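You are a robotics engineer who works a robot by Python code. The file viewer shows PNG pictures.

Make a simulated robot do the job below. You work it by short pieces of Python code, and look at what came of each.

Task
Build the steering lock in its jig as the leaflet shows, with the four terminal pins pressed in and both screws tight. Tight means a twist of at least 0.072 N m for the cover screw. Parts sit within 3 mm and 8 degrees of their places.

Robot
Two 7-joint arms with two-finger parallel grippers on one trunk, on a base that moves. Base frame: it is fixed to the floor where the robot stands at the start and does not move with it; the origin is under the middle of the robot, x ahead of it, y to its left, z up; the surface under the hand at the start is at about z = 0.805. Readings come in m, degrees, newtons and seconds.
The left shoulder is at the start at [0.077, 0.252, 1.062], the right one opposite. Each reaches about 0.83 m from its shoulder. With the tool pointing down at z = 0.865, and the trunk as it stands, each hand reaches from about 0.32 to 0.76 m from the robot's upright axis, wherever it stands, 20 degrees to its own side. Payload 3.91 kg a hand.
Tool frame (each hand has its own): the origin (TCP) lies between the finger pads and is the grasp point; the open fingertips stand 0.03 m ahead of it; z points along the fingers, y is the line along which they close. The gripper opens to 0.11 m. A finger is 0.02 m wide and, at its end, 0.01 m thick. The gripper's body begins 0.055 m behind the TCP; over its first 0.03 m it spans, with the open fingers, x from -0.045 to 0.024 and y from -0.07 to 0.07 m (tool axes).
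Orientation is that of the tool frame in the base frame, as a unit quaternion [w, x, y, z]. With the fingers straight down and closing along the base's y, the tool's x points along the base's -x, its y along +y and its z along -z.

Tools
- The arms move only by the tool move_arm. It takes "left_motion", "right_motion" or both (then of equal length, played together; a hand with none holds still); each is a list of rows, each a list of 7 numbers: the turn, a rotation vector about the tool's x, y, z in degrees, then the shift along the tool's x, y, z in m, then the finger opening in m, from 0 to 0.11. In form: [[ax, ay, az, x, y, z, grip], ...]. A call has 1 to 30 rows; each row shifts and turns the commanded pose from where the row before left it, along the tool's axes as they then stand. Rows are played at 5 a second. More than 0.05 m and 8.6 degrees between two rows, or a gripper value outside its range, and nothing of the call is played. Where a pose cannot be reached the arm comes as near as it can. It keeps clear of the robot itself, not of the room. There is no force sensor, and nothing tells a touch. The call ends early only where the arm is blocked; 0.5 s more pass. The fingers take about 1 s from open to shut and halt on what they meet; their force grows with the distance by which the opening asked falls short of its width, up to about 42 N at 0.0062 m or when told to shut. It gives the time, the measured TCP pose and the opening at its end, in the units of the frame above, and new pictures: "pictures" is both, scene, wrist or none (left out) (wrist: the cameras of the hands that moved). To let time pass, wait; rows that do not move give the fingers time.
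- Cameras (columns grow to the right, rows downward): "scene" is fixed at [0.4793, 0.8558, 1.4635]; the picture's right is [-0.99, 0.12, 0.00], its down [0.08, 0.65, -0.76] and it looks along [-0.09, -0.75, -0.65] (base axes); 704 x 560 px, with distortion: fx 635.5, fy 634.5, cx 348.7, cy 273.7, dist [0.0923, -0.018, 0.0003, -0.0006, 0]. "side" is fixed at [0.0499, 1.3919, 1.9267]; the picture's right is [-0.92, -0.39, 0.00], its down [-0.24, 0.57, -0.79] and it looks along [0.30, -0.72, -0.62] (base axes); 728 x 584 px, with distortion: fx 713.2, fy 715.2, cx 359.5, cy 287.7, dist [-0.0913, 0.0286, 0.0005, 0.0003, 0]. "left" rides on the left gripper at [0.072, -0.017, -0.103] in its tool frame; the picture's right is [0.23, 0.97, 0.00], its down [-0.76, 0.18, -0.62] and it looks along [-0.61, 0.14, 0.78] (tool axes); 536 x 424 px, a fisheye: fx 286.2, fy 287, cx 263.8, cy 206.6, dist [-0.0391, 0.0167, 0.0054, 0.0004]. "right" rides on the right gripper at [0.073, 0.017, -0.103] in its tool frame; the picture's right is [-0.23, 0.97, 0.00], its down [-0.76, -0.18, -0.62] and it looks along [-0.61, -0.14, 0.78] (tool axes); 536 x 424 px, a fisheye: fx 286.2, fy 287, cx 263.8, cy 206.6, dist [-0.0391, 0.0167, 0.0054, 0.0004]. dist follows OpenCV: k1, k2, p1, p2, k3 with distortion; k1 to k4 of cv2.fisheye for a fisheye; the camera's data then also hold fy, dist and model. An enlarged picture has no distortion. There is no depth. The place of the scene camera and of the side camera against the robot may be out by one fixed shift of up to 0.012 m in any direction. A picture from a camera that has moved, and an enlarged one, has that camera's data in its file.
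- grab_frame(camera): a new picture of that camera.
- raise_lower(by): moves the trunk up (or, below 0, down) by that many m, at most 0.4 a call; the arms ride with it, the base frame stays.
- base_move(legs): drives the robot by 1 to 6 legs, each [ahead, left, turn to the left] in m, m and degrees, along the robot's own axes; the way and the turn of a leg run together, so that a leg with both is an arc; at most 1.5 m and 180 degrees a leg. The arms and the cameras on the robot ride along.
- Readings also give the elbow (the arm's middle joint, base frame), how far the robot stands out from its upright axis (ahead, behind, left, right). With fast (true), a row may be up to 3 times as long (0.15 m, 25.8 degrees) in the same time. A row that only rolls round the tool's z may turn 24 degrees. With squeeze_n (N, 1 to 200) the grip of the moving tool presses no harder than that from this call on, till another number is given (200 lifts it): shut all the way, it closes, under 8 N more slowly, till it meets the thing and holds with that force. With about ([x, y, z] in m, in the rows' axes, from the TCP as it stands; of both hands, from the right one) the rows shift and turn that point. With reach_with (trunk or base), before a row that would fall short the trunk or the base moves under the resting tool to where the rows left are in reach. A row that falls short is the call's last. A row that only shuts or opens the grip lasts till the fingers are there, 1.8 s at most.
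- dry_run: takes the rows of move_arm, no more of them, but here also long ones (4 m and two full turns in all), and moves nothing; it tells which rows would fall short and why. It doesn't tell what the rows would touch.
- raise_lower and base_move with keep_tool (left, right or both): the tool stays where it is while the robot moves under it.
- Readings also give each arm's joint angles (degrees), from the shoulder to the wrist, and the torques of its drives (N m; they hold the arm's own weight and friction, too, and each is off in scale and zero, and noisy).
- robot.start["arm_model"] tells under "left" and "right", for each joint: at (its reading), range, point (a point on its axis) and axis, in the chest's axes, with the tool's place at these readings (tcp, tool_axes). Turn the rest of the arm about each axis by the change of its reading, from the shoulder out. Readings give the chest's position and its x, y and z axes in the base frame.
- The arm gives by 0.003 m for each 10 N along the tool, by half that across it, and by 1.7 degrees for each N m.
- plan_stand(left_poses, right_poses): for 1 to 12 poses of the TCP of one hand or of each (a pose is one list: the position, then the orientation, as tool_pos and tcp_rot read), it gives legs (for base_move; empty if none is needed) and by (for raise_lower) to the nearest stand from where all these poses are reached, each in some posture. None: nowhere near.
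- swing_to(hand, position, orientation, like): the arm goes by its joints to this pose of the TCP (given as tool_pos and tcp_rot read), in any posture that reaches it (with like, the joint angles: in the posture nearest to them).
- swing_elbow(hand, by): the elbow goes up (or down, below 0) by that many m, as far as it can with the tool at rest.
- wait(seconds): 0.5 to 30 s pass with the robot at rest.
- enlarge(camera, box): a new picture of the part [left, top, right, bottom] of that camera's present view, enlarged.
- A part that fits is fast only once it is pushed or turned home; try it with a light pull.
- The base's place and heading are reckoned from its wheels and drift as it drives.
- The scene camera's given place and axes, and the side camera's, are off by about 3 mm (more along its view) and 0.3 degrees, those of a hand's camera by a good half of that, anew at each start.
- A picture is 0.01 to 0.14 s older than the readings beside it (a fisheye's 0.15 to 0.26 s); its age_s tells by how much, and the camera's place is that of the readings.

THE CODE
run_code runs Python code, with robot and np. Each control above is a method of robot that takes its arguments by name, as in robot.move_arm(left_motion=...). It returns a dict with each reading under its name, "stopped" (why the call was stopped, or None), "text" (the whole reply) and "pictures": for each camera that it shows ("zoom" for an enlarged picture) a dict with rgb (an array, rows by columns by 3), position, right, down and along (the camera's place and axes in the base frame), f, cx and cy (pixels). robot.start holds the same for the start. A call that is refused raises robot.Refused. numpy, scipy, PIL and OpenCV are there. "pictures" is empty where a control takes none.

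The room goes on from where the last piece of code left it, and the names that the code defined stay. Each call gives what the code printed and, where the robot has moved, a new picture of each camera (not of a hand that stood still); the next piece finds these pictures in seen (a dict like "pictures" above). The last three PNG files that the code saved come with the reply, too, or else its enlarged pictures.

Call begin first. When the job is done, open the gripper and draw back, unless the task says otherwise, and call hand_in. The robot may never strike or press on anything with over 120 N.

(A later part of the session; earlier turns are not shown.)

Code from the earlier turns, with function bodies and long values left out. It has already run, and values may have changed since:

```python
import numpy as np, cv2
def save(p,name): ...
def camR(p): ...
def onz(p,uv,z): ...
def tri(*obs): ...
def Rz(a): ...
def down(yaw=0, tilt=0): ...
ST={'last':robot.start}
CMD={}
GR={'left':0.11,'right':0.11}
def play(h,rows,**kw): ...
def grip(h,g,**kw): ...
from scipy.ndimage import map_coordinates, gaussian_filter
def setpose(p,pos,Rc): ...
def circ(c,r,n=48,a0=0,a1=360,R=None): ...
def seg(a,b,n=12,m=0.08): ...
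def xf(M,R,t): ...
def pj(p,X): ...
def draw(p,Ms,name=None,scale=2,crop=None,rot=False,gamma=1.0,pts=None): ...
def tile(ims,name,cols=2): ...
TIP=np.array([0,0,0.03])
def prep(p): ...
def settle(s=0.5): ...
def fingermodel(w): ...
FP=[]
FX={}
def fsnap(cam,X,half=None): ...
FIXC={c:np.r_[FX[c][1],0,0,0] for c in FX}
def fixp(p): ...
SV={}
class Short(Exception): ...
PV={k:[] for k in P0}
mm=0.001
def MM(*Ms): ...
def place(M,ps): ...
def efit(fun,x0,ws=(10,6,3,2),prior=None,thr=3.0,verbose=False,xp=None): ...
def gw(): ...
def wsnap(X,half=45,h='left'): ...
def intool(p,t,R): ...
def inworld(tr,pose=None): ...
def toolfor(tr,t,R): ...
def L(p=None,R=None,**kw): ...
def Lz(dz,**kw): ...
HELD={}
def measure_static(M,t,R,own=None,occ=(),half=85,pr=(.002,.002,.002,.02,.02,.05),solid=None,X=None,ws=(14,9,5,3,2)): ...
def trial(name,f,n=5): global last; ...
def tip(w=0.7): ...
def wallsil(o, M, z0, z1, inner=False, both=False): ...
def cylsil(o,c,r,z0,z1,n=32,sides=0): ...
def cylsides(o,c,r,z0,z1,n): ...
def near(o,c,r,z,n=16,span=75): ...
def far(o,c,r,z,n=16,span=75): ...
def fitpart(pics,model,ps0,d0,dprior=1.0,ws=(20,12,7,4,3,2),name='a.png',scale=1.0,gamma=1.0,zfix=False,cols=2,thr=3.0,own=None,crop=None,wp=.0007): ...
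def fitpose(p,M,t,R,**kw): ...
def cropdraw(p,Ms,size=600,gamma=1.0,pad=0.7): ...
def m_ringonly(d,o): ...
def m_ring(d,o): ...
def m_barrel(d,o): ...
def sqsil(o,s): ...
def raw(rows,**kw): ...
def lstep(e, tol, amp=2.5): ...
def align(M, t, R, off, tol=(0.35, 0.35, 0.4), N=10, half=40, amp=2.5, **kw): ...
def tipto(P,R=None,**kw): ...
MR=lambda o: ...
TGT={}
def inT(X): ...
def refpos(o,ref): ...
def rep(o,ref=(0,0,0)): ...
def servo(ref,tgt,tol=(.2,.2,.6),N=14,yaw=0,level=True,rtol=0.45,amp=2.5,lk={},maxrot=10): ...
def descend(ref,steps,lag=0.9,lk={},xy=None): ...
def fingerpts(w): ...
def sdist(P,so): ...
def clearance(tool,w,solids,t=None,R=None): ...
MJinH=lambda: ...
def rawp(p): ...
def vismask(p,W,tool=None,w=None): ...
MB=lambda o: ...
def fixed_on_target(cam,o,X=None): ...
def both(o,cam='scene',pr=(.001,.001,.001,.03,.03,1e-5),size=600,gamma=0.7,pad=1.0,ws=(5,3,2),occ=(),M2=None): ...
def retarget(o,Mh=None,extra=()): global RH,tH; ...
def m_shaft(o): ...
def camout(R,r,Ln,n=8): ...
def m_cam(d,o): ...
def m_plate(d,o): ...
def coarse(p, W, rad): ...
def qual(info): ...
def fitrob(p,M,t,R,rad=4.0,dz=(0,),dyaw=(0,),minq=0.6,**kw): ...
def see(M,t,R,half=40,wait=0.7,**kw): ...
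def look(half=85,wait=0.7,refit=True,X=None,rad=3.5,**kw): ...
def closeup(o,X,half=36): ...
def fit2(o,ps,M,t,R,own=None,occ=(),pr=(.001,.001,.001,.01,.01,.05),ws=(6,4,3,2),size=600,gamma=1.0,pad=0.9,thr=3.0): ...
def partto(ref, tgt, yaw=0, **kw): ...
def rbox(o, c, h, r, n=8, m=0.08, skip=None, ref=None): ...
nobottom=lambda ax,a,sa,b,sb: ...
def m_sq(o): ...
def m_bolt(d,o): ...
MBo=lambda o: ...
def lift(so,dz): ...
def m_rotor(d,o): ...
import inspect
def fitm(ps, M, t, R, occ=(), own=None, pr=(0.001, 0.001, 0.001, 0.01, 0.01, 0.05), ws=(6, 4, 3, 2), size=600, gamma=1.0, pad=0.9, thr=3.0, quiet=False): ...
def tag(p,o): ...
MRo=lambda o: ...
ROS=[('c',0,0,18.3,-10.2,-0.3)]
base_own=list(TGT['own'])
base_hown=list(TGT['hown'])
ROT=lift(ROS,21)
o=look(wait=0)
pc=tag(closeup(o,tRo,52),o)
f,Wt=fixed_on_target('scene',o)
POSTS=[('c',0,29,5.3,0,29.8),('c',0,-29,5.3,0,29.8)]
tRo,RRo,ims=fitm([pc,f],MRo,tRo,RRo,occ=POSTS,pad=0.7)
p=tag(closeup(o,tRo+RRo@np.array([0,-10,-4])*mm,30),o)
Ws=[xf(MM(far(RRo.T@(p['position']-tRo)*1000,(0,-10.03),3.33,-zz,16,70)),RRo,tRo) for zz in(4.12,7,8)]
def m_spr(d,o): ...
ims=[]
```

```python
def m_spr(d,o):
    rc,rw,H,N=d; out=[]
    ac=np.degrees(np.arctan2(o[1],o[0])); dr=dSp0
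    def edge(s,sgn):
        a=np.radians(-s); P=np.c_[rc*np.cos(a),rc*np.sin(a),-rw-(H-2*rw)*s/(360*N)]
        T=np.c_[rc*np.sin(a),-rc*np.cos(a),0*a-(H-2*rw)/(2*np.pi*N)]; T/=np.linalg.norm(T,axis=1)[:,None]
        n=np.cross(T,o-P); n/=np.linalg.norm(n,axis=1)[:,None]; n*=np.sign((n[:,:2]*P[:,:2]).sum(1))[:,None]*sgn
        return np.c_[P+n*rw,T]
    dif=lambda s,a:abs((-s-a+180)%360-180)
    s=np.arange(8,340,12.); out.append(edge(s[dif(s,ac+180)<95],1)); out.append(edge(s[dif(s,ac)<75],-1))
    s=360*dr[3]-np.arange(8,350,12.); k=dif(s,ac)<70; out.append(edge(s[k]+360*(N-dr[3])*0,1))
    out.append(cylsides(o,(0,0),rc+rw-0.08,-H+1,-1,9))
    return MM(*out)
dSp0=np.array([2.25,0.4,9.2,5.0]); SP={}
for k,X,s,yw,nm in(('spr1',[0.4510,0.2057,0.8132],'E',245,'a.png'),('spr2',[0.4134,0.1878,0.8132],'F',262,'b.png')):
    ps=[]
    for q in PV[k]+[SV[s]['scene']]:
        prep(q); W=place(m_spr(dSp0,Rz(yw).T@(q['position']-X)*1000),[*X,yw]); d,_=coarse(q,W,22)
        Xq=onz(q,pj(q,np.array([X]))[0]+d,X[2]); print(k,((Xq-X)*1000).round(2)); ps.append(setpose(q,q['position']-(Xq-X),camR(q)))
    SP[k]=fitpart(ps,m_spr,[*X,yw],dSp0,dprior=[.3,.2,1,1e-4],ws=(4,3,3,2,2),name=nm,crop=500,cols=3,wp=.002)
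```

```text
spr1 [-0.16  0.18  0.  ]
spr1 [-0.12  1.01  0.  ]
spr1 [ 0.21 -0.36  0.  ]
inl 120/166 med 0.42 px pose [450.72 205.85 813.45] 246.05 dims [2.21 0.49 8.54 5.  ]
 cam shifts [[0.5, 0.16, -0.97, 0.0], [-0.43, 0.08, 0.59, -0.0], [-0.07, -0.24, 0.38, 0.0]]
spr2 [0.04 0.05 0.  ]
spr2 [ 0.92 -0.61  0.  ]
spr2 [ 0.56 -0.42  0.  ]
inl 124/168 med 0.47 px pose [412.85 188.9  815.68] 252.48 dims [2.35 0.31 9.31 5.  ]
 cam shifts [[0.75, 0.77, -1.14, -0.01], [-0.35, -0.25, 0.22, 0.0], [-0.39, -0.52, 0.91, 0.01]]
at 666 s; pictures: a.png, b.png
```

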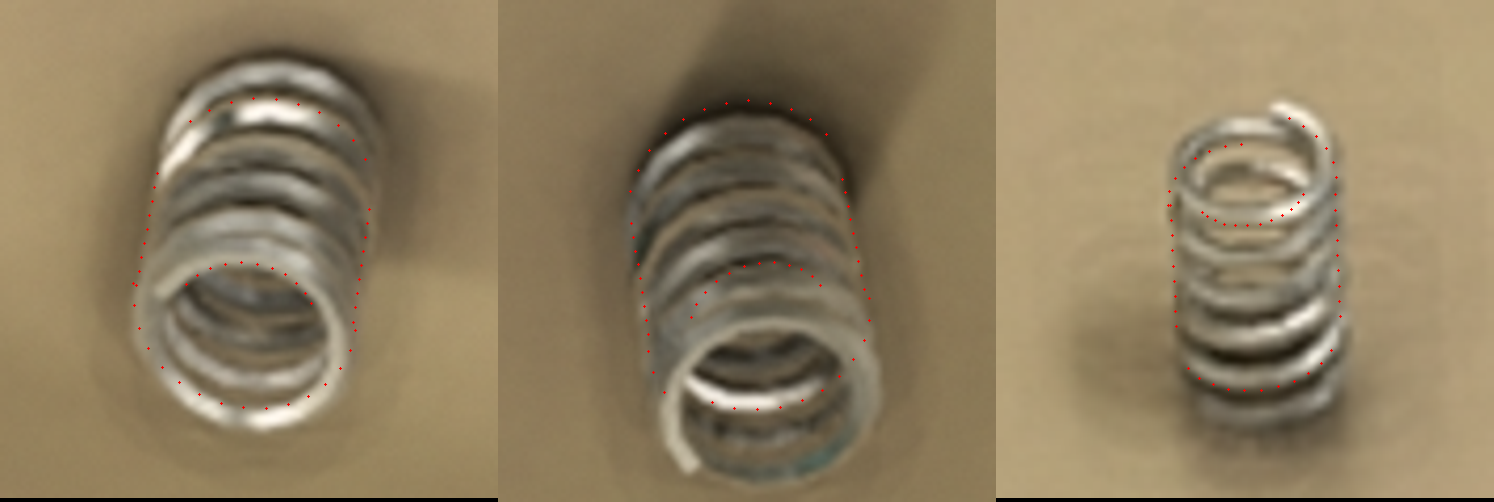

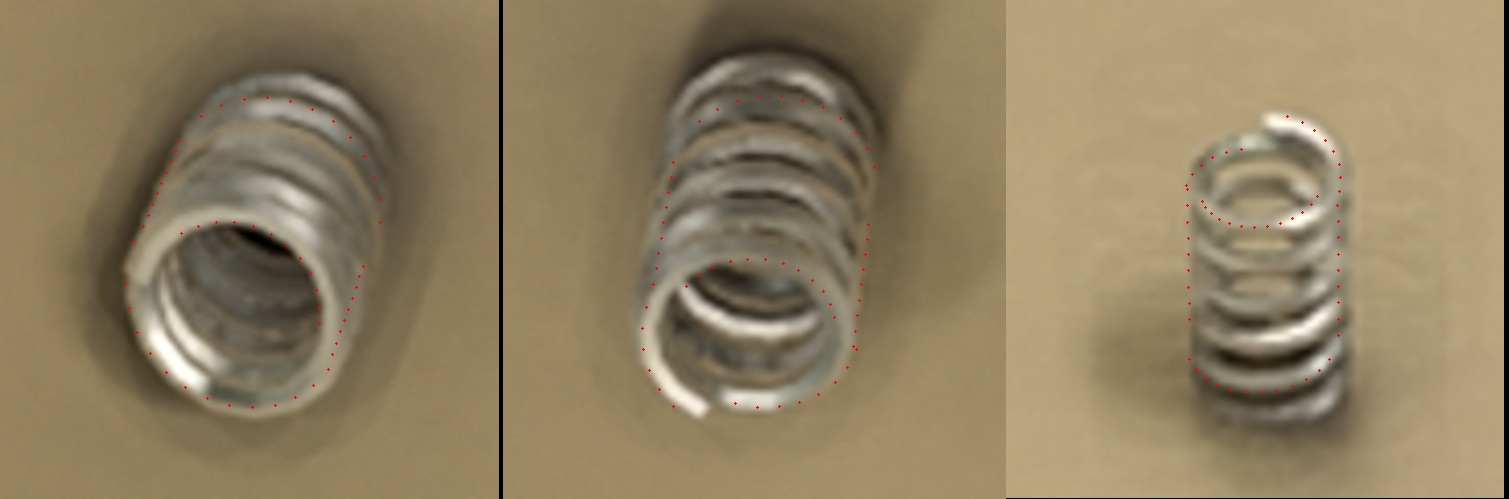

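```python
dSp0=np.array([2.3,0.38,10.3,6.0]); SP={}
def fullhelix(d):
    rc,rw,H,N=d; s=np.arange(0,360*N,15.); a=np.radians(-s)
    return MM(np.c_[rc*np.cos(a),rc*np.sin(a),-rw-(H-2*rw)*s/(360*N),0*a+1,0*a,0*a])
for k,X,s,yw,nm in(('spr1',[0.4510,0.2057,0.8140],'E',248,'a.png'),('spr2',[0.4134,0.1878,0.8140],'F',264,'b.png')):
    ps=[]
    for q in PV[k]+[SV[s]['scene']]:
        prep(q); W=place(m_spr(dSp0,Rz(yw).T@(q['position']-X)*1000),[*X,yw]); d,_=coarse(q,W,12)
        Xq=onz(q,pj(q,np.array([X]))[0]+d,X[2]); print(k,((Xq-X)*1000).round(2)); ps.append(setpose(q,q['position']-(Xq-X),camR(q)))
    SP[k]=fitpart(ps,m_spr,[*X,yw],dSp0,dprior=[.3,.2,1,1e-4],ws=(3,3,3,2,2),name=nm,crop=500,cols=3,wp=.001)
    ps_,d_,qs=SP[k]
    tile([cropdraw(q,[place(m_spr(d_,Rz(ps_[3]).T@(q['position']-ps_[:3])*1000),ps_),place(fullhelix(d_),ps_)],550) for q in qs],nm,3)
```

```text
spr1 [-0.21  0.12  0.  ]
spr1 [0.48 0.39 0.  ]
spr1 [0.13 1.5  0.  ]
inl 128/168 med 0.45 px pose [450.73 205.86 814.92] 248.89 dims [ 2.42  0.29 10.04  6.  ]
 cam shifts [[0.19, 0.12, 0.17, -0.0], [-0.13, -0.1, -0.24, 0.0], [-0.26, -0.06, 0.28, -0.0]]
spr2 [-0.22  0.27  0.  ]
spr2 [ 0.87 -0.19  0.  ]
spr2 [ 0.3  -0.56  0.  ]
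inl 124/168 med 0.41 px pose [413.08 188.15 814.89] 254.77 dims [2.31 0.39 9.44 6.  ]
 cam shifts [[0.25, 0.35, -0.38, -0.0], [-0.19, -0.25, 0.16, -0.0], [-0.24, -0.38, 0.86, 0.0]]
at 666 s; pictures: a.png, b.png
```

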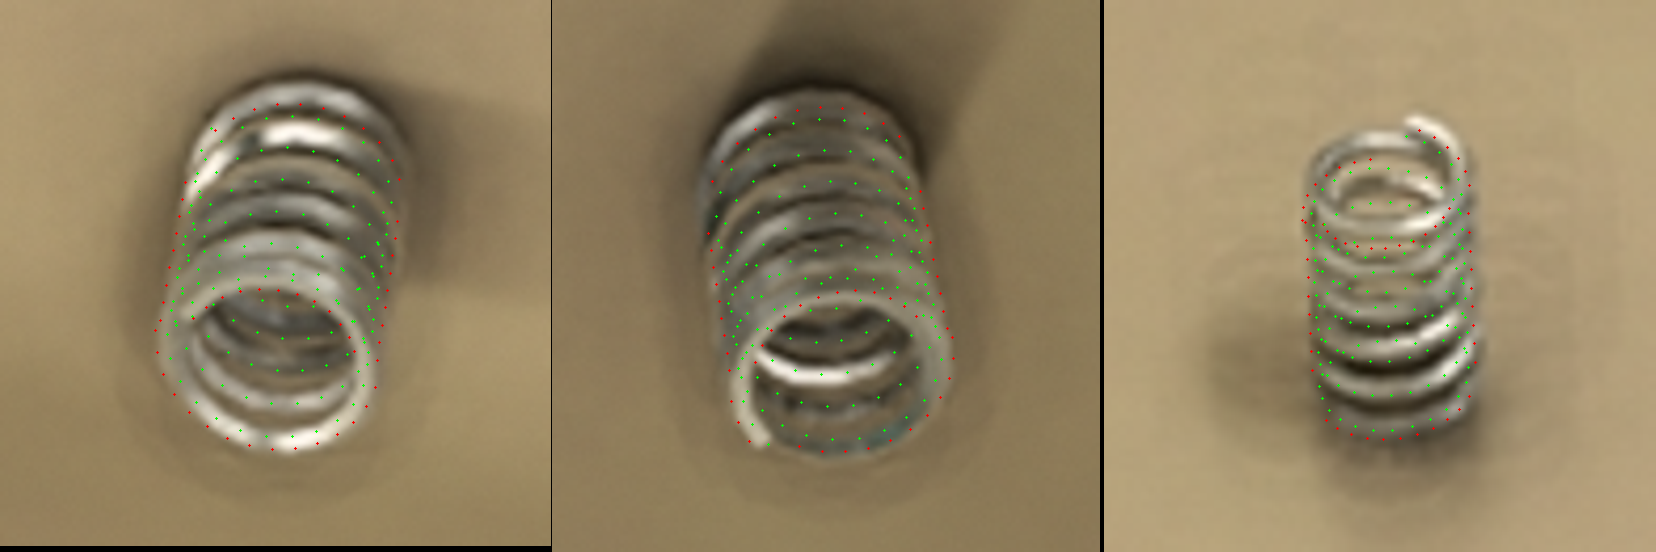

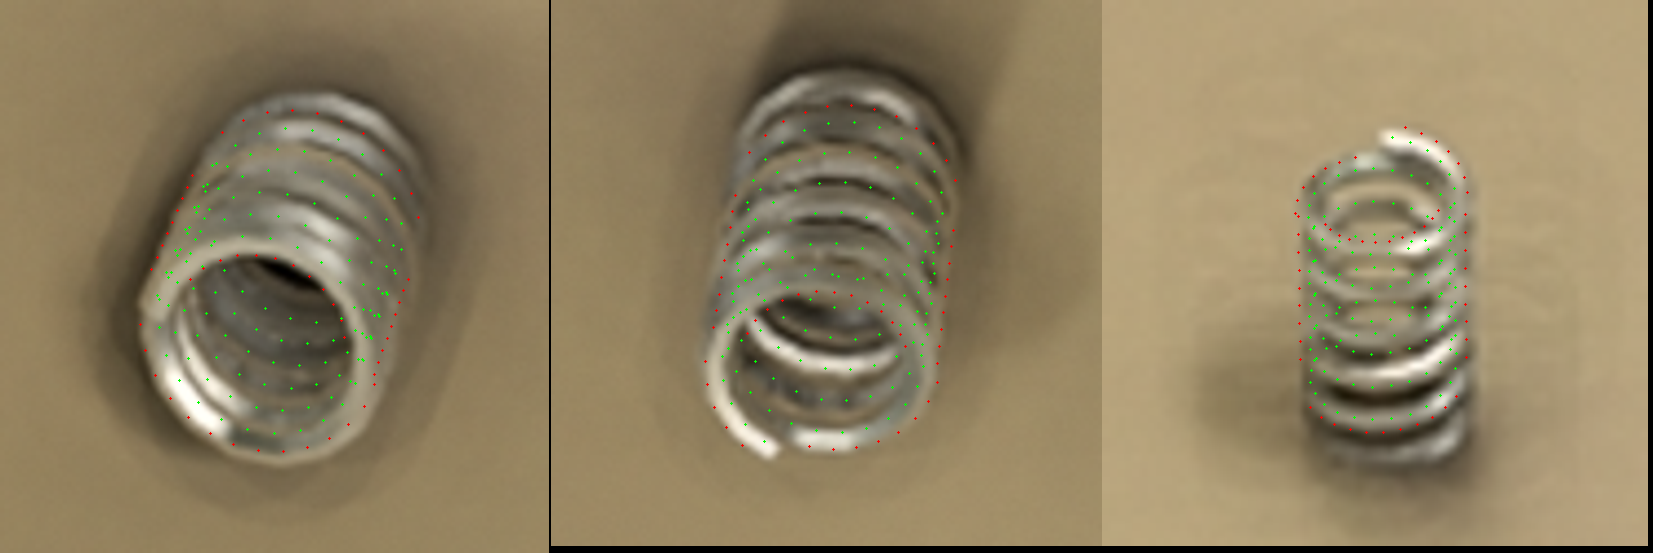

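```python
dSp0=np.array([2.38,0.38,11.4,6.0]); SP={}
for k,X,s,yw,nm in(('spr1',[0.4508,0.2059,0.8152],'E',248,'a.png'),('spr2',[0.4131,0.1880,0.8152],'F',262,'b.png')):
    ps=[]
    for q in PV[k]+[SV[s]['scene']]:
        prep(q); W=place(m_spr(dSp0,Rz(yw).T@(q['position']-X)*1000),[*X,yw]); d,_=coarse(q,W,10.5)
        Xq=onz(q,pj(q,np.array([X]))[0]+d,X[2]); print(k,((Xq-X)*1000).round(2)); ps.append(setpose(q,q['position']-(Xq-X),camR(q)))
    SP[k]=fitpart(ps,m_spr,[*X,yw],dSp0,dprior=[.1,.05,.3,1e-4],ws=(3,2,2,2,2),name=nm,crop=500,cols=3,wp=.001)
    ps_,d_,qs=SP[k]
    tile([cropdraw(q,[place(m_spr(d_,Rz(ps_[3]).T@(q['position']-ps_[:3])*1000),ps_),place(fullhelix(d_),ps_)],550) for q in qs],nm,3)
```

```text
spr1 [-0.71  0.03  0.  ]
spr1 [0.55 0.24 0.  ]
spr1 [0.17 2.   0.  ]
inl 135/168 med 0.41 px pose [450.97 205.83 814.76] 247.1 dims [ 2.43  0.34 11.26  6.  ]
 cam shifts [[-0.05, -0.06, -0.03, -0.0], [0.03, 0.05, 0.06, 0.0], [0.08, 0.04, -0.12, -0.0]]
spr2 [-0.18  0.13  0.  ]
spr2 [0.83 0.36 0.  ]
spr2 [0.6  2.02 0.  ]
inl 134/168 med 0.32 px pose [413.02 188.09 815.52] 272.72 dims [ 2.45  0.41 11.34  6.  ]
 cam shifts [[0.11, 0.01, -0.09, 0.01], [-0.09, 0.03, 0.03, -0.01], [-0.09, -0.15, 0.25, -0.0]]
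at 666 s; pictures: a.png, b.png
```

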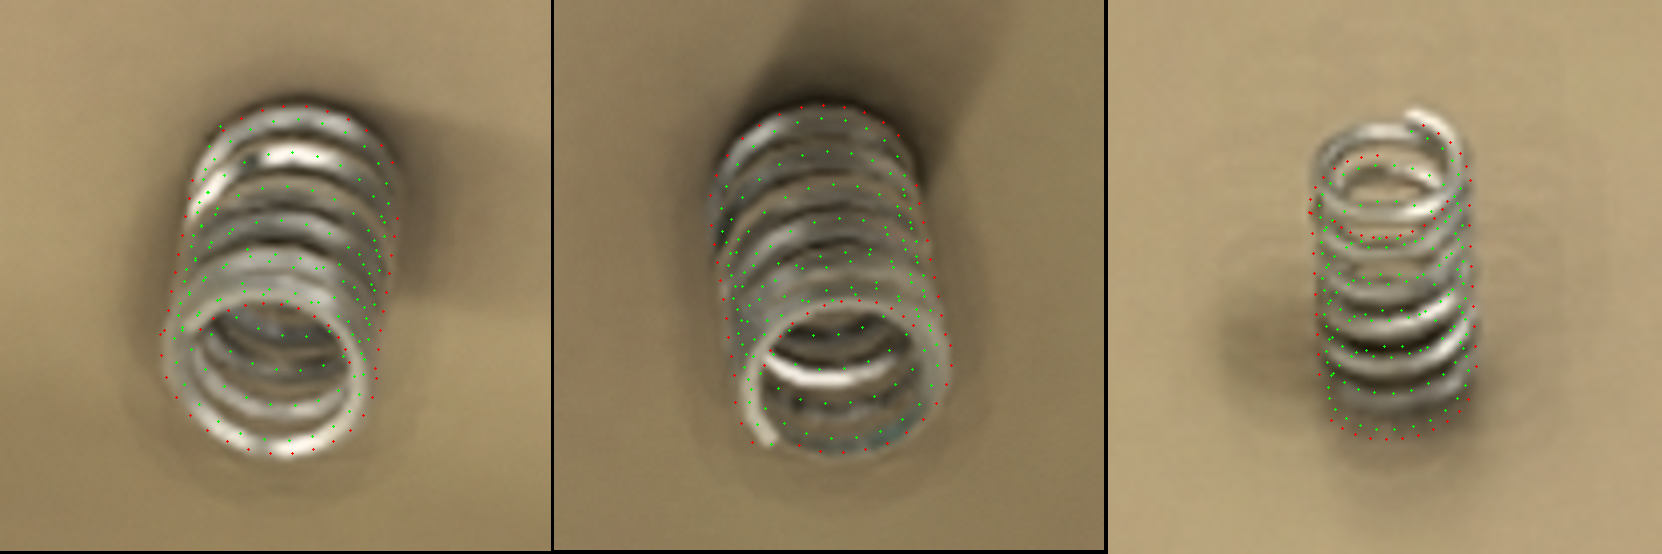

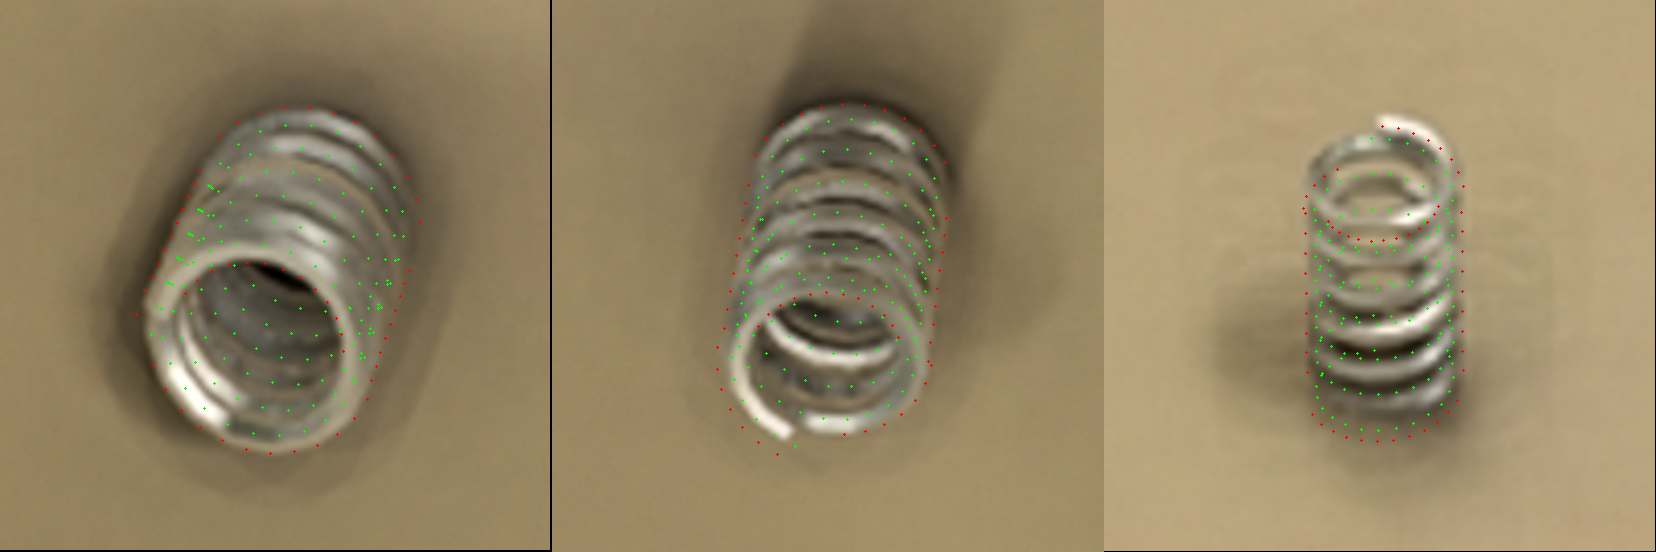

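```python
def helix(d,s):
    rc,rw,H,fl=d; a=np.radians(-s); u=(s-fl*360)/(360*(6-2*fl)); u=np.clip(u,0,1)*0.9+0.1*s/2160
    return np.c_[rc*np.cos(a),rc*np.sin(a),-rw-(H-2*rw)*u]
def m_spr(d,o):
    rc,rw,H,fl=d; out=[]; ac=np.degrees(np.arctan2(o[1],o[0]))
    def edge(s,sgn):
        P=helix(d,s); T=helix(d,s+1)-helix(d,s-1); T/=np.linalg.norm(T,axis=1)[:,None]
        n=np.cross(T,o-P); n/=np.linalg.norm(n,axis=1)[:,None]; n*=np.sign((n[:,:2]*P[:,:2]).sum(1))[:,None]*sgn
        return np.c_[P+n*rw,T]
    dif=lambda s,a:abs((-s-a+180)%360-180)
    s=np.arange(8,340,12.); out.append(edge(s[dif(s,ac+180)<95],1)); out.append(edge(s[dif(s,ac)<70],-1))
    s=2160-np.arange(8,350,12.); out.append(edge(s[dif(s,ac)<70],1))
    out.append(cylsides(o,(0,0),rc+rw-0.08,-H+1,-1,9))
    return MM(*out)
def fullhelix(d): 
    P=helix(d,np.arange(0,2160,15.)); return MM(np.c_[P,0*P+[1,0,0]])
dSp0=np.array([2.38,0.38,11.0,0.4])
for k,X,s,yw,nm in(('spr1',[0.4509,0.2059,0.8150],'E',248,'a.png'),('spr2',[0.4130,0.1880,0.8150],'F',262,'b.png')):
    ps=[]
    for q in PV[k]+[SV[s]['scene']]:
        prep(q); W=place(m_spr(dSp0,Rz(yw).T@(q['position']-X)*1000),[*X,yw]); d,_=coarse(q,W,10.5 if q['cam']=='left' else 4.5)
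        Xq=onz(q,pj(q,np.array([X]))[0]+d,X[2]); print(k,((Xq-X)*1000).round(2)); ps.append(setpose(q,q['position']-(Xq-X),camR(q)))
    SP[k]=fitpart(ps,m_spr,[*X,yw],dSp0,dprior=[.1,.05,.3,.1],ws=(3,2,2,2,2),name=nm,crop=500,cols=3,wp=.001)
    ps_,d_,qs=SP[k]
    tile([cropdraw(q,[place(m_spr(d_,Rz(ps_[3]).T@(q['position']-ps_[:3])*1000),ps_),place(fullhelix(d_),ps_)],450) for q in qs],nm,3)
L([0.407,0.400,0.935],down(89.5),quiet=True)
L([0.4509,0.2059,0.935],down(89.5),g=0.014)
tipto([0.4509,0.2059,0.815+0.02],step=0.02); settle(0.7)
p=wsnap([0.4509,0.2059,0.812],36); f=fsnap('scene',[0.4509,0.2059,0.825])
tile([draw(p,[np.array([[0.4509,0.2059,0.815]])],scale=1.3),draw(f,[np.array([[0.4509,0.2059,0.815]])],scale=1.2)],'c.png')
```

```text
spr1 [-1.05 -0.02  0.  ]
spr1 [0.26 0.48 0.  ]
spr1 [0.04 0.5  0.  ]
inl 137/166 med 0.37 px pose [451.15 205.84 814.45] 254.2 dims [ 2.39  0.42 10.95  0.42]
 cam shifts [[-0.07, -0.14, -0.06, 0.01], [0.03, 0.23, -0.01, -0.01], [0.17, -0.37, 0.28, 0.0]]
spr2 [-0.18  0.13  0.  ]
spr2 [0.97 0.42 0.  ]
spr2 [0.48 0.99 0.  ]
inl 129/167 med 0.46 px pose [413.15 187.95 814.36] 250.33 dims [ 2.45  0.39 10.58  0.32]
 cam shifts [[-0.06, -0.04, 0.07, -0.01], [0.04, 0.03, -0.05, 0.02], [0.06, 0.02, -0.06, -0.0]]
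left t 668.3 pos [0.4505 0.2041 0.9326] yaw/tilt/roll [89.6  -0.    0.16] grip 0.0222 meas-cmd mm [-0.4 -1.8 -2.4] rot [0.   0.16 0.1 ]
left t 669.9 pos [0.4527 0.2032 0.8628] yaw/tilt/roll [89.68  0.24 -0.08] grip 0.0163 meas-cmd mm [ 1.8 -2.7 -2.2] rot [ 0.24 -0.08  0.18]
at 671 s; pictures: scene, left, side, a.png, b.png, c.png
```

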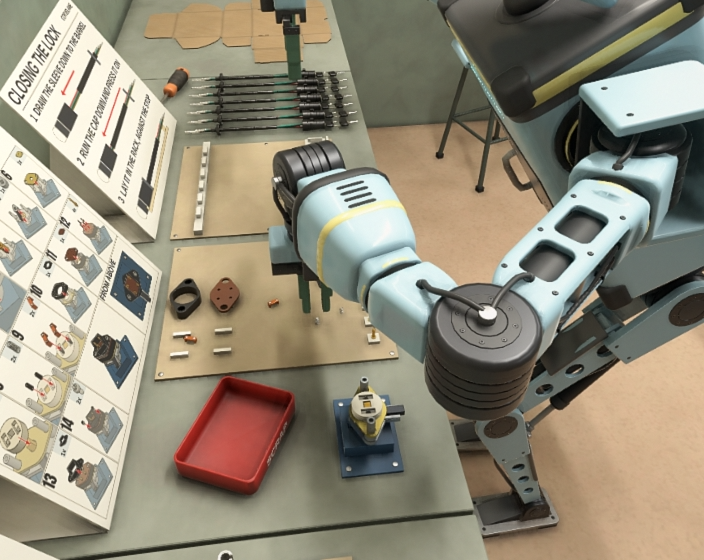

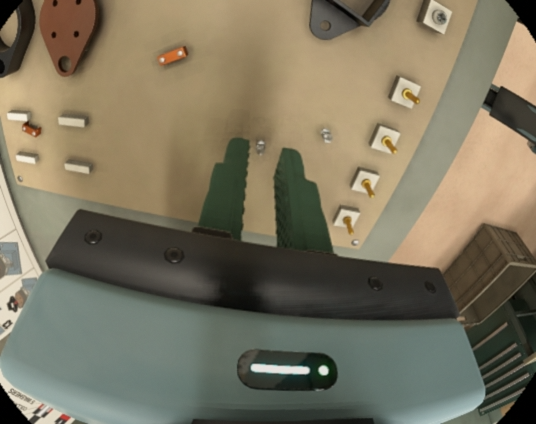

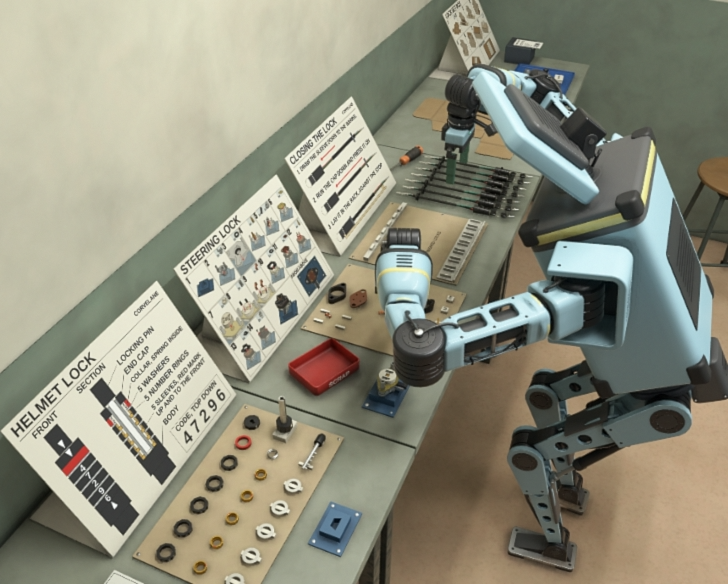

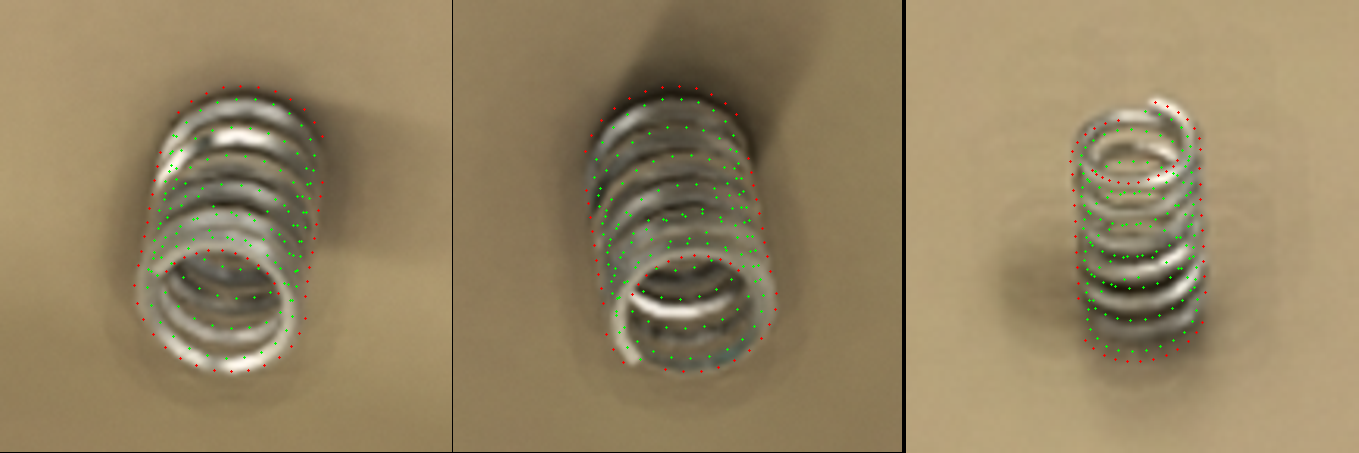

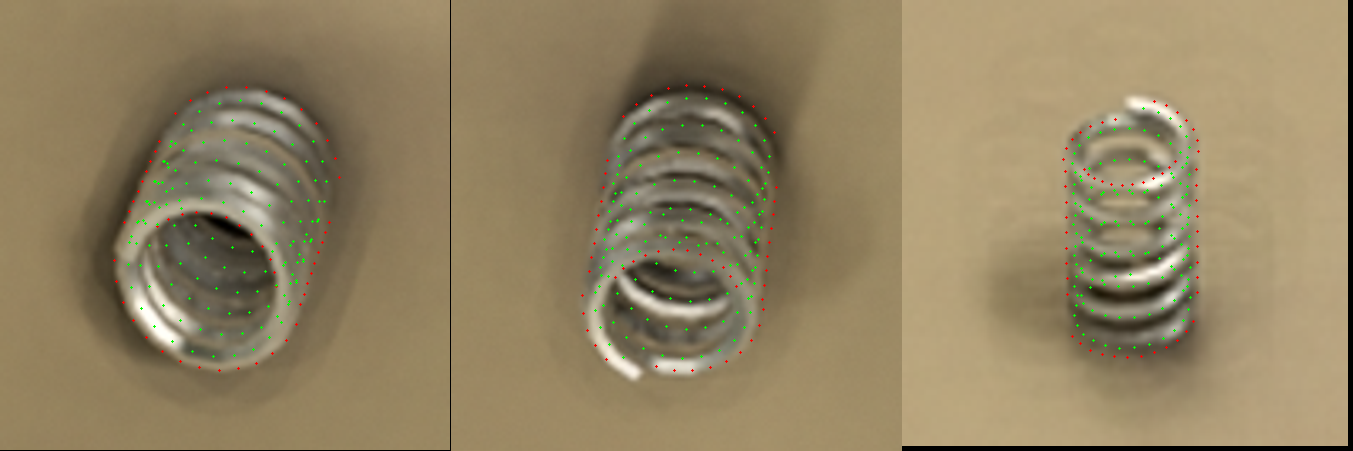

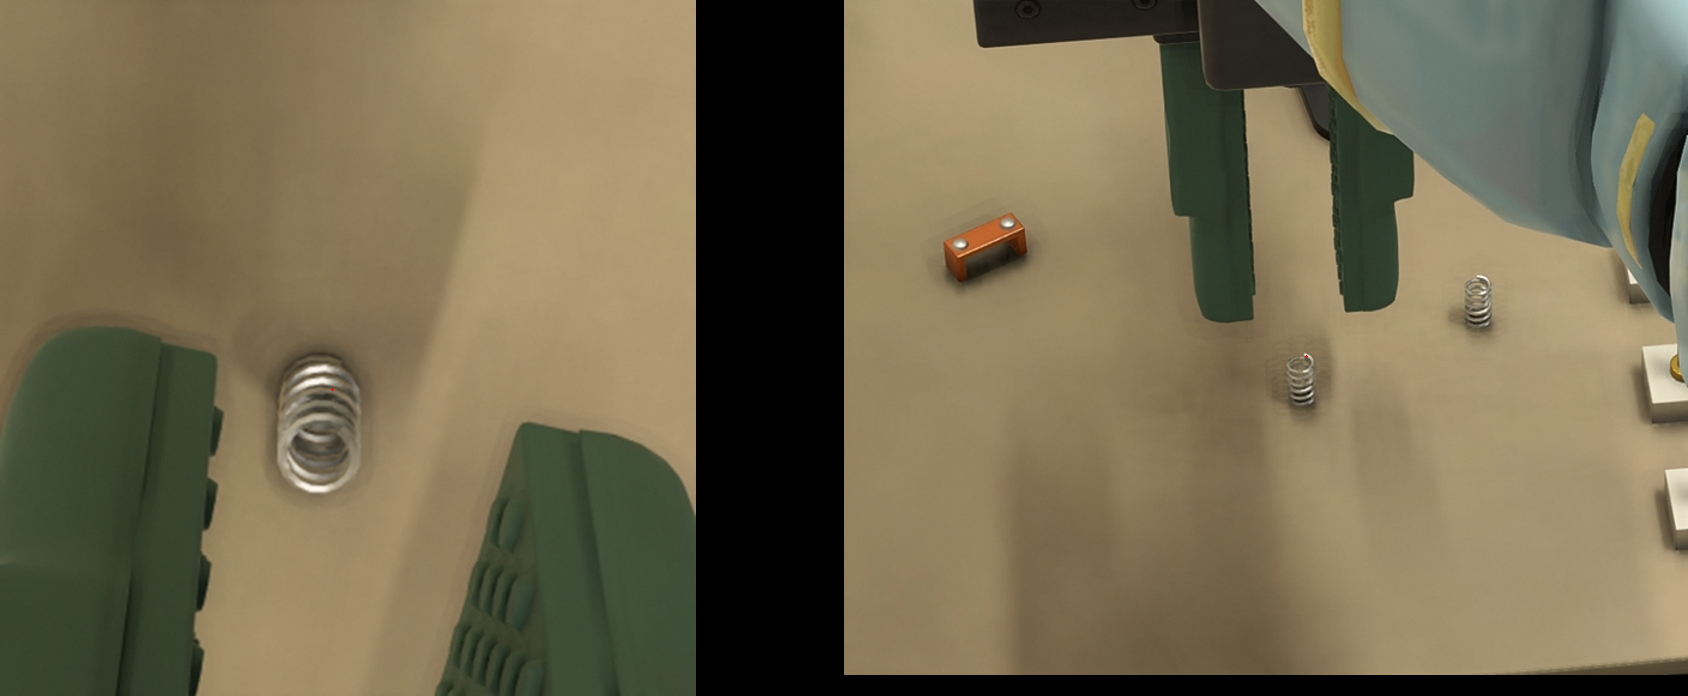

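```python
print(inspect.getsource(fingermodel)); print(FIXC); print(type(FX), np.shape(FX) if not isinstance(FX,dict) else list(FX)[:5]); print(gw())
```

```text
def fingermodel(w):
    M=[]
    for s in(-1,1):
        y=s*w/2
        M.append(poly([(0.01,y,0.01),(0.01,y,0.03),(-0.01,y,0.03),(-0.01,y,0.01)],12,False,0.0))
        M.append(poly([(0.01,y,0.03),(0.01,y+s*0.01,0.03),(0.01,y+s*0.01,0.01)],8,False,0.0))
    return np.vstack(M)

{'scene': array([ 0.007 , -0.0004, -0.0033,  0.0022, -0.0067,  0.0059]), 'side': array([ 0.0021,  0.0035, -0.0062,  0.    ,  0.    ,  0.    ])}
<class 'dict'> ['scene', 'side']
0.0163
at 671 s; pictures: none, as the robot has not moved
```

```python
def m_fing(w,o,e=0.55,a=10.0,zt=30.0):
    # sharp edges of the fingertips seen from o (mm, tool frame)
    M=[]; sx=np.sign(o[0])
    for s in(-1,1):
        y=s*(w*500+e); inner=s*(o[1]-y)<0
        M.append(seg((sx*a,y,zt),(sx*a,y+s*4,zt),5,.15))
        M.append(seg((sx*a,y,zt-0.3),(sx*a,y,zt-(9 if inner else 2.8)),6 if inner else 3,.15))
        if inner and abs(o[1]-y)>0.08*abs(o[0]): M.append(seg((sx*a,y,zt),(-sx*a,y,zt),8))
    return MM(*M)
c,Rc=CMD['left']
ims=[]
for q in(p,f):
    W=xf(m_fing(gw(),Rc.T@(q['position']-c)*1000),Rc,c)
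    ims.append(cropdraw(q,[W],800,gamma=0.7,pad=0.9))
tile(ims,'a.png')
```

```text
at 671 s; pictures: a.png
```

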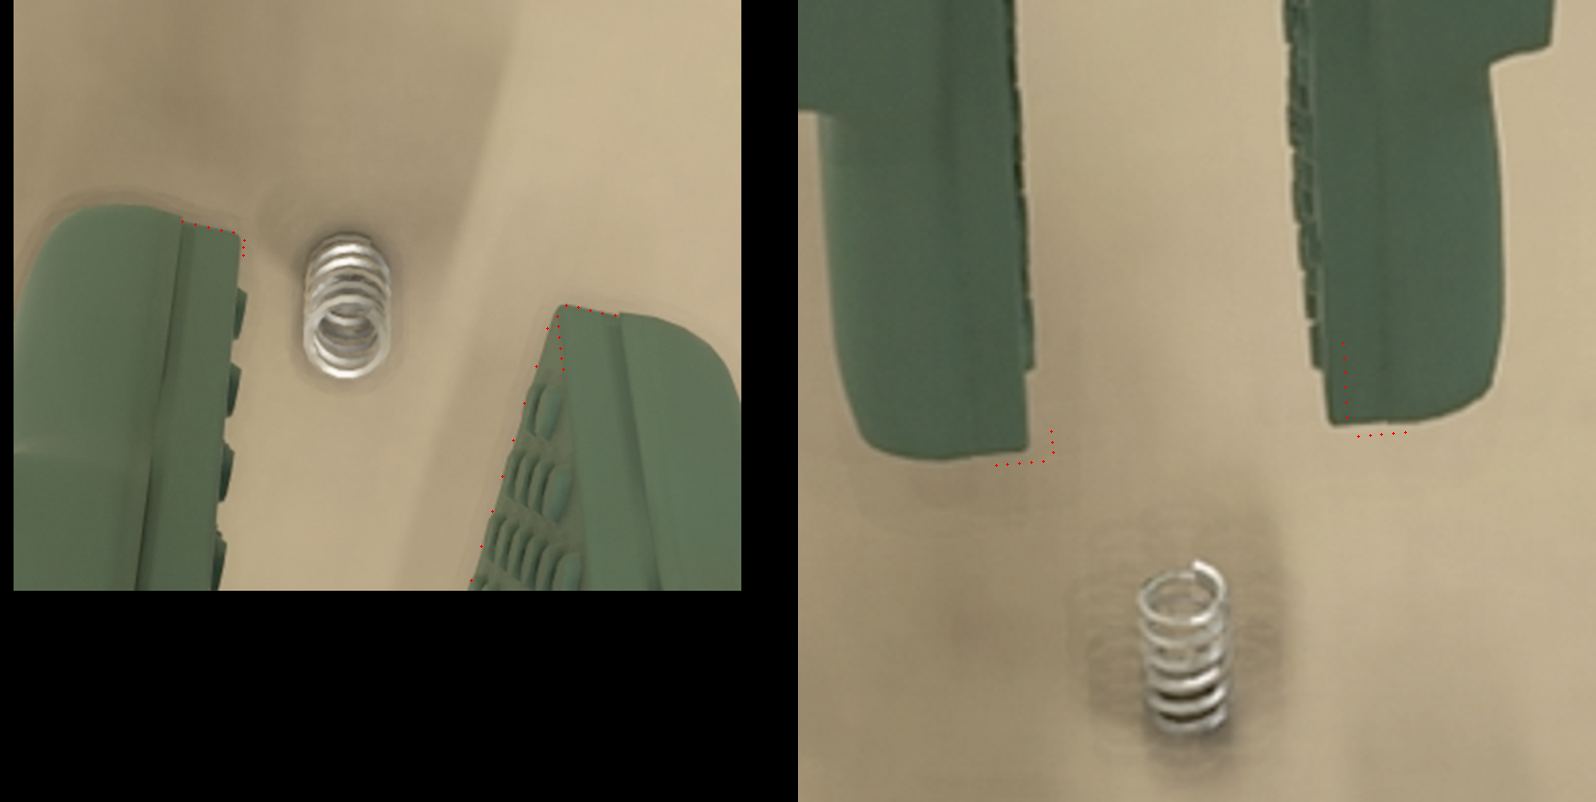

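```python
lib14='''
def sceneonfingers(X=None,tool=None,rad=6,cam='scene'):
    c,Rc=tool or CMD['left']; tip=c+Rc@TIP; f=fsnap(cam,tip if X is None else X)
    W=xf(m_fing(gw(),Rc.T@(f['position']-c)*1000),Rc,c); dep=(tip-f['position'])@f['along']
    # dark fingers: the shift with the strongest edges
    G=np.stack(np.gradient(gaussian_filter(f['_g'].mean(2),1.0),axis=(1,0)),-1)
    uv=pj(f,W[:,:3]); t=pj(f,W[:,:3]+W[:,3:]*1e-4)-uv; t/=np.linalg.norm(t,axis=1)[:,None]; nr=np.c_[-t[:,1],t[:,0]]
    r=int(rad*mm*f['f']/dep); s=np.arange(-r,r+1); D=np.stack(np.meshgrid(s,s),-1).reshape(-1,2)
    Q=np.round(uv[None]+D[:,None]).astype(int); v=G[np.clip(Q[...,1],0,G.shape[0]-1),np.clip(Q[...,0],0,G.shape[1]-1)]
    a=abs((v*nr[None]).sum(-1)); d=D[np.argmax(np.sqrt(a).mean(1))]
    x0=-(d[0]*f['right']+d[1]*f['down'])*dep/f['f']; B=np.array([f['right'],f['down']]).T
    x,info=efit(lambda x:[(setpose(f,f['position']+x0+B@x,camR(f)),W)],np.zeros(2),ws=(3,2,2),prior=[.002]*2)
    f=setpose(f,f['position']+x0+B@x,camR(f)); f['tool']=(c,Rc); f['w']=gw(); f['Wf']=W; f['finfo']=info
    if qual(info)<0.6: draw(f,[W],'fail.png',1.5); raise Short('fingers not found '+info)
    return f
def blob(p,P,rad,tool=None,g0=5.0):
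    # best picture shift of a busy blob with the hull of the points P
    g=p['_g']; E=np.linalg.norm(np.stack(np.gradient(g,axis=(1,0)),-1),axis=(2,3)); E=E**2/(E**2+g0**2)
    uv=pj(p,P); m=np.zeros(E.shape,np.uint8); cv2.fillConvexPoly(m,cv2.convexHull(np.round(uv*8).astype(np.int32)),1,shift=3)
    k=max(3,int(0.0008*p['f']/np.linalg.norm(P[0]-p['position']))); ker=cv2.getStructuringElement(cv2.MORPH_ELLIPSE,(2*k+1,2*k+1))
    inn=m-cv2.erode(m,ker); out=cv2.dilate(m,ker)-m; yi,xi=np.nonzero(inn); yo,xo=np.nonzero(out); best=(-9,None); H,W=E.shape
    r=int(rad*mm*p['f']/np.linalg.norm(P[0]-p['position']))
    for dy in range(-r,r+1):
        for dx in range(-r,r+1):
            s=E[np.clip(yi+dy,0,H-1),np.clip(xi+dx,0,W-1)].mean()-E[np.clip(yo+dy,0,H-1),np.clip(xo+dx,0,W-1)].mean()
            if s>best[0]: best=(s,np.array([dx,dy]))
    return best[1],best[0]
'''
exec(lib14); open('lib14.py','w').write(lib14)
dSp=np.array([2.38,0.38,10.7,0.35])
def sprhull(t,R=np.eye(3)): return xf(MM(circ([0,0,-0.5],2.8,24),circ([0,0,-10.3],2.8,24)),R,t)[:,:3]
def seespring(t,rad=4,name='a.png'):
    settle(0.7); p=wsnap(t-[0,0,.005],36); f=sceneonfingers(); obs=[]
    for q in(p,f):
        d,s=blob(q,sprhull(t),rad); obs.append((q,pj(q,t[None])[0]+d)); print(' blob',d,round(s,2),end='')
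    X,res=tri(*obs); c,Rc=CMD['left']; print(' spring top',X,'res',res.round(2),'tip-top',((c+Rc@TIP-X)*1000).round(2),f['finfo'])
    if name: tile([cropdraw(p,[sprhull(X)],600,pad=1.0),cropdraw(f,[sprhull(X),f['Wf'][:,:3]],600,pad=0.7)],name)
    return X,p,f
tS1,p,f=seespring(np.array([0.4512,0.208,0.8155]))
```

```text
blob [-2 31] 0.41 blob [2 1] 0.36 spring top [0.4509 0.21   0.8171] res [0.04 0.04] tip-top [ 0.03 -4.15 17.85] inl 13/19 med 0.11 px
at 671 s; pictures: scene, side, a.png
```

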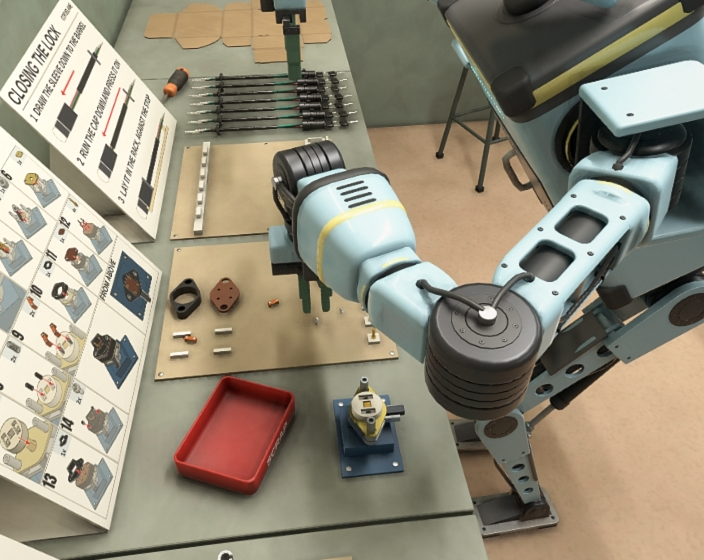

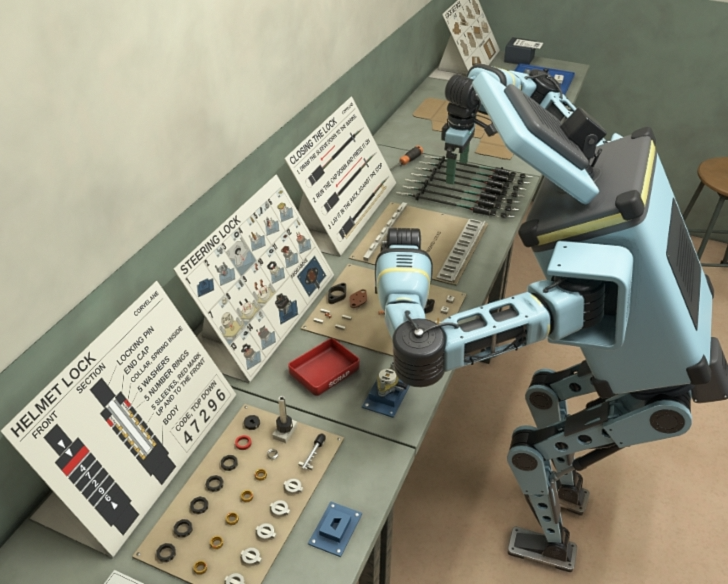

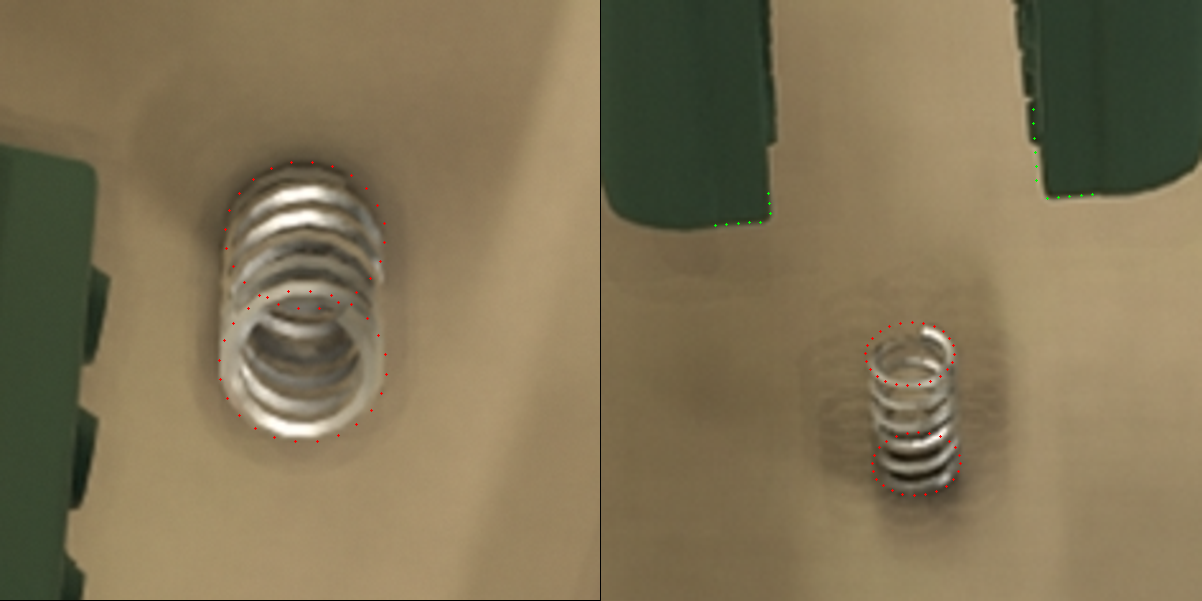

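```python
lib14=lib14+'''
def m_fing(w,o,e=0.55,a=10.0,zt=30.0):
    M=[]; sx=np.sign(o[0])
    for s in(-1,1):
        y=s*(w*500+e); inner=s*(o[1]-y)<0 and abs(o[1]-y)>0.1*abs(o[0])
        M.append(seg((sx*a,y,zt),(sx*a,y+s*4,zt),5,.15))
        if inner: M.append(seg((sx*a,y,zt),(-sx*a,y,zt),6))
        else: M.append(seg((sx*a,y,zt-0.3),(sx*a,y,zt-2.8),3,.15))
    return MM(*M)
'''
exec(lib14); open('lib14.py','w').write(lib14)
for g,kw in((0.010,dict(squeeze_n=200)),(0.004,{}),(0.011,{}),(0.0045,{}),(0.011,{})):
    t0=ST['last']['t']; GR['left']=g; r=play('left',[[0,0,0,0,0,0,g]],**kw); w1=gw(); t1=r['t']; settle(0.7); print(g,w1,gw(),round(t1-t0,2))
save(seen['left'],'a.png')
```

```text
0.01 0.0106 0.0106 0.3
0.004 0.0051 0.0051 0.6
0.011 0.0109 0.0109 0.6
0.0045 0.0039 0.0039 0.6
0.011 0.0108 0.0108 0.6
at 678 s; pictures: scene, left, side, a.png
```

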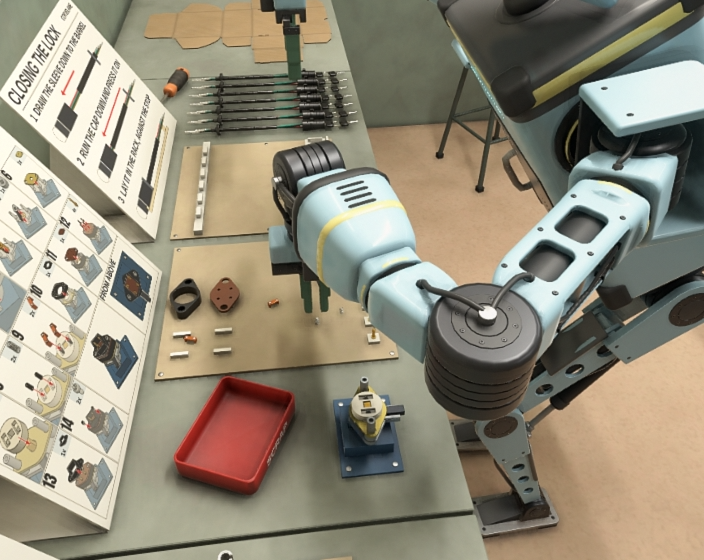

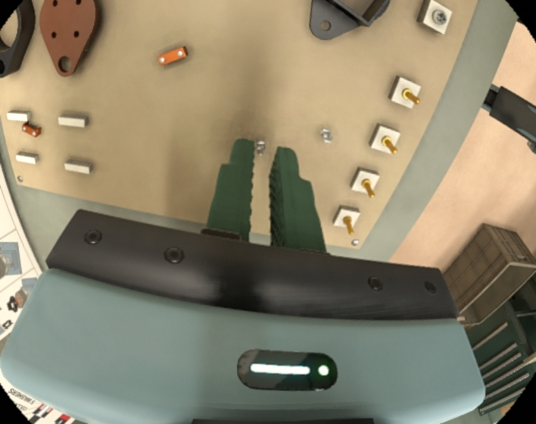

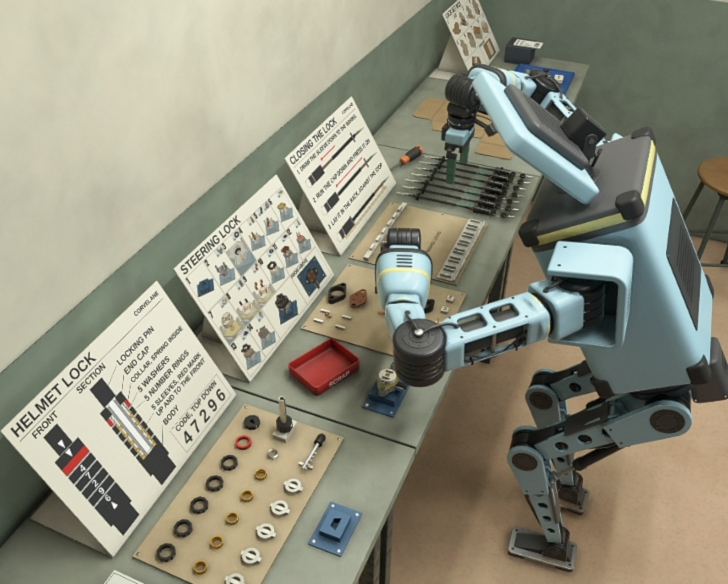

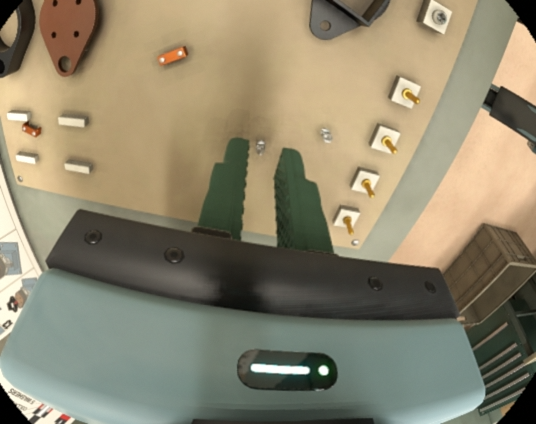

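```python
def alignspring(t,off,tol,N=8,amp=1.5):
    for i in range(N):
        t,p,f=seespring(t,rad=2.5); c,Rc=CMD['left']; e=(c+Rc@TIP-t)*1000-np.array(off)
        if i==N-1 or lstep(e,tol,amp): break
    return t,p,f
tipto(tS1+[0,0,0.004],step=0.006,quiet=True)
tS1,p,f=alignspring(tS1,[0,0,3.5],(.5,.8,.5))
raw([(0,0,-2)]*3+[(0,0,-1)])
tS1,p,f=seespring(tS1,rad=2)
```

```text
blob [ -8 -14] 0.41 blob [-4 -1] 0.36 spring top [0.4517 0.2092 0.8168] res [0.03 0.03] tip-top [-0.86  0.85  4.39] inl 13/16 med 0.12 px
 blob [0 0] 0.41 blob [-1 -1] 0.33 spring top [0.4519 0.2091 0.817 ] res [0.09 0.09] tip-top [0.01 0.85 3.15] inl 13/16 med 0.07 px
 blob [1 0] 0.42 blob [0 0] 0.34 spring top [0.4518 0.2091 0.817 ] res [0.04 0.04] tip-top [-0.08 -0.13  3.15] inl 13/16 med 0.12 px
 blob [-2 -4] 0.46 blob [ 0 -8] 0.23 spring top [0.4519 0.2079 0.8185] res [0.27 0.27] tip-top [-0.2   1.   -5.33] inl 14/16 med 0.27 px
at 683 s; pictures: scene, left, side, a.png
```

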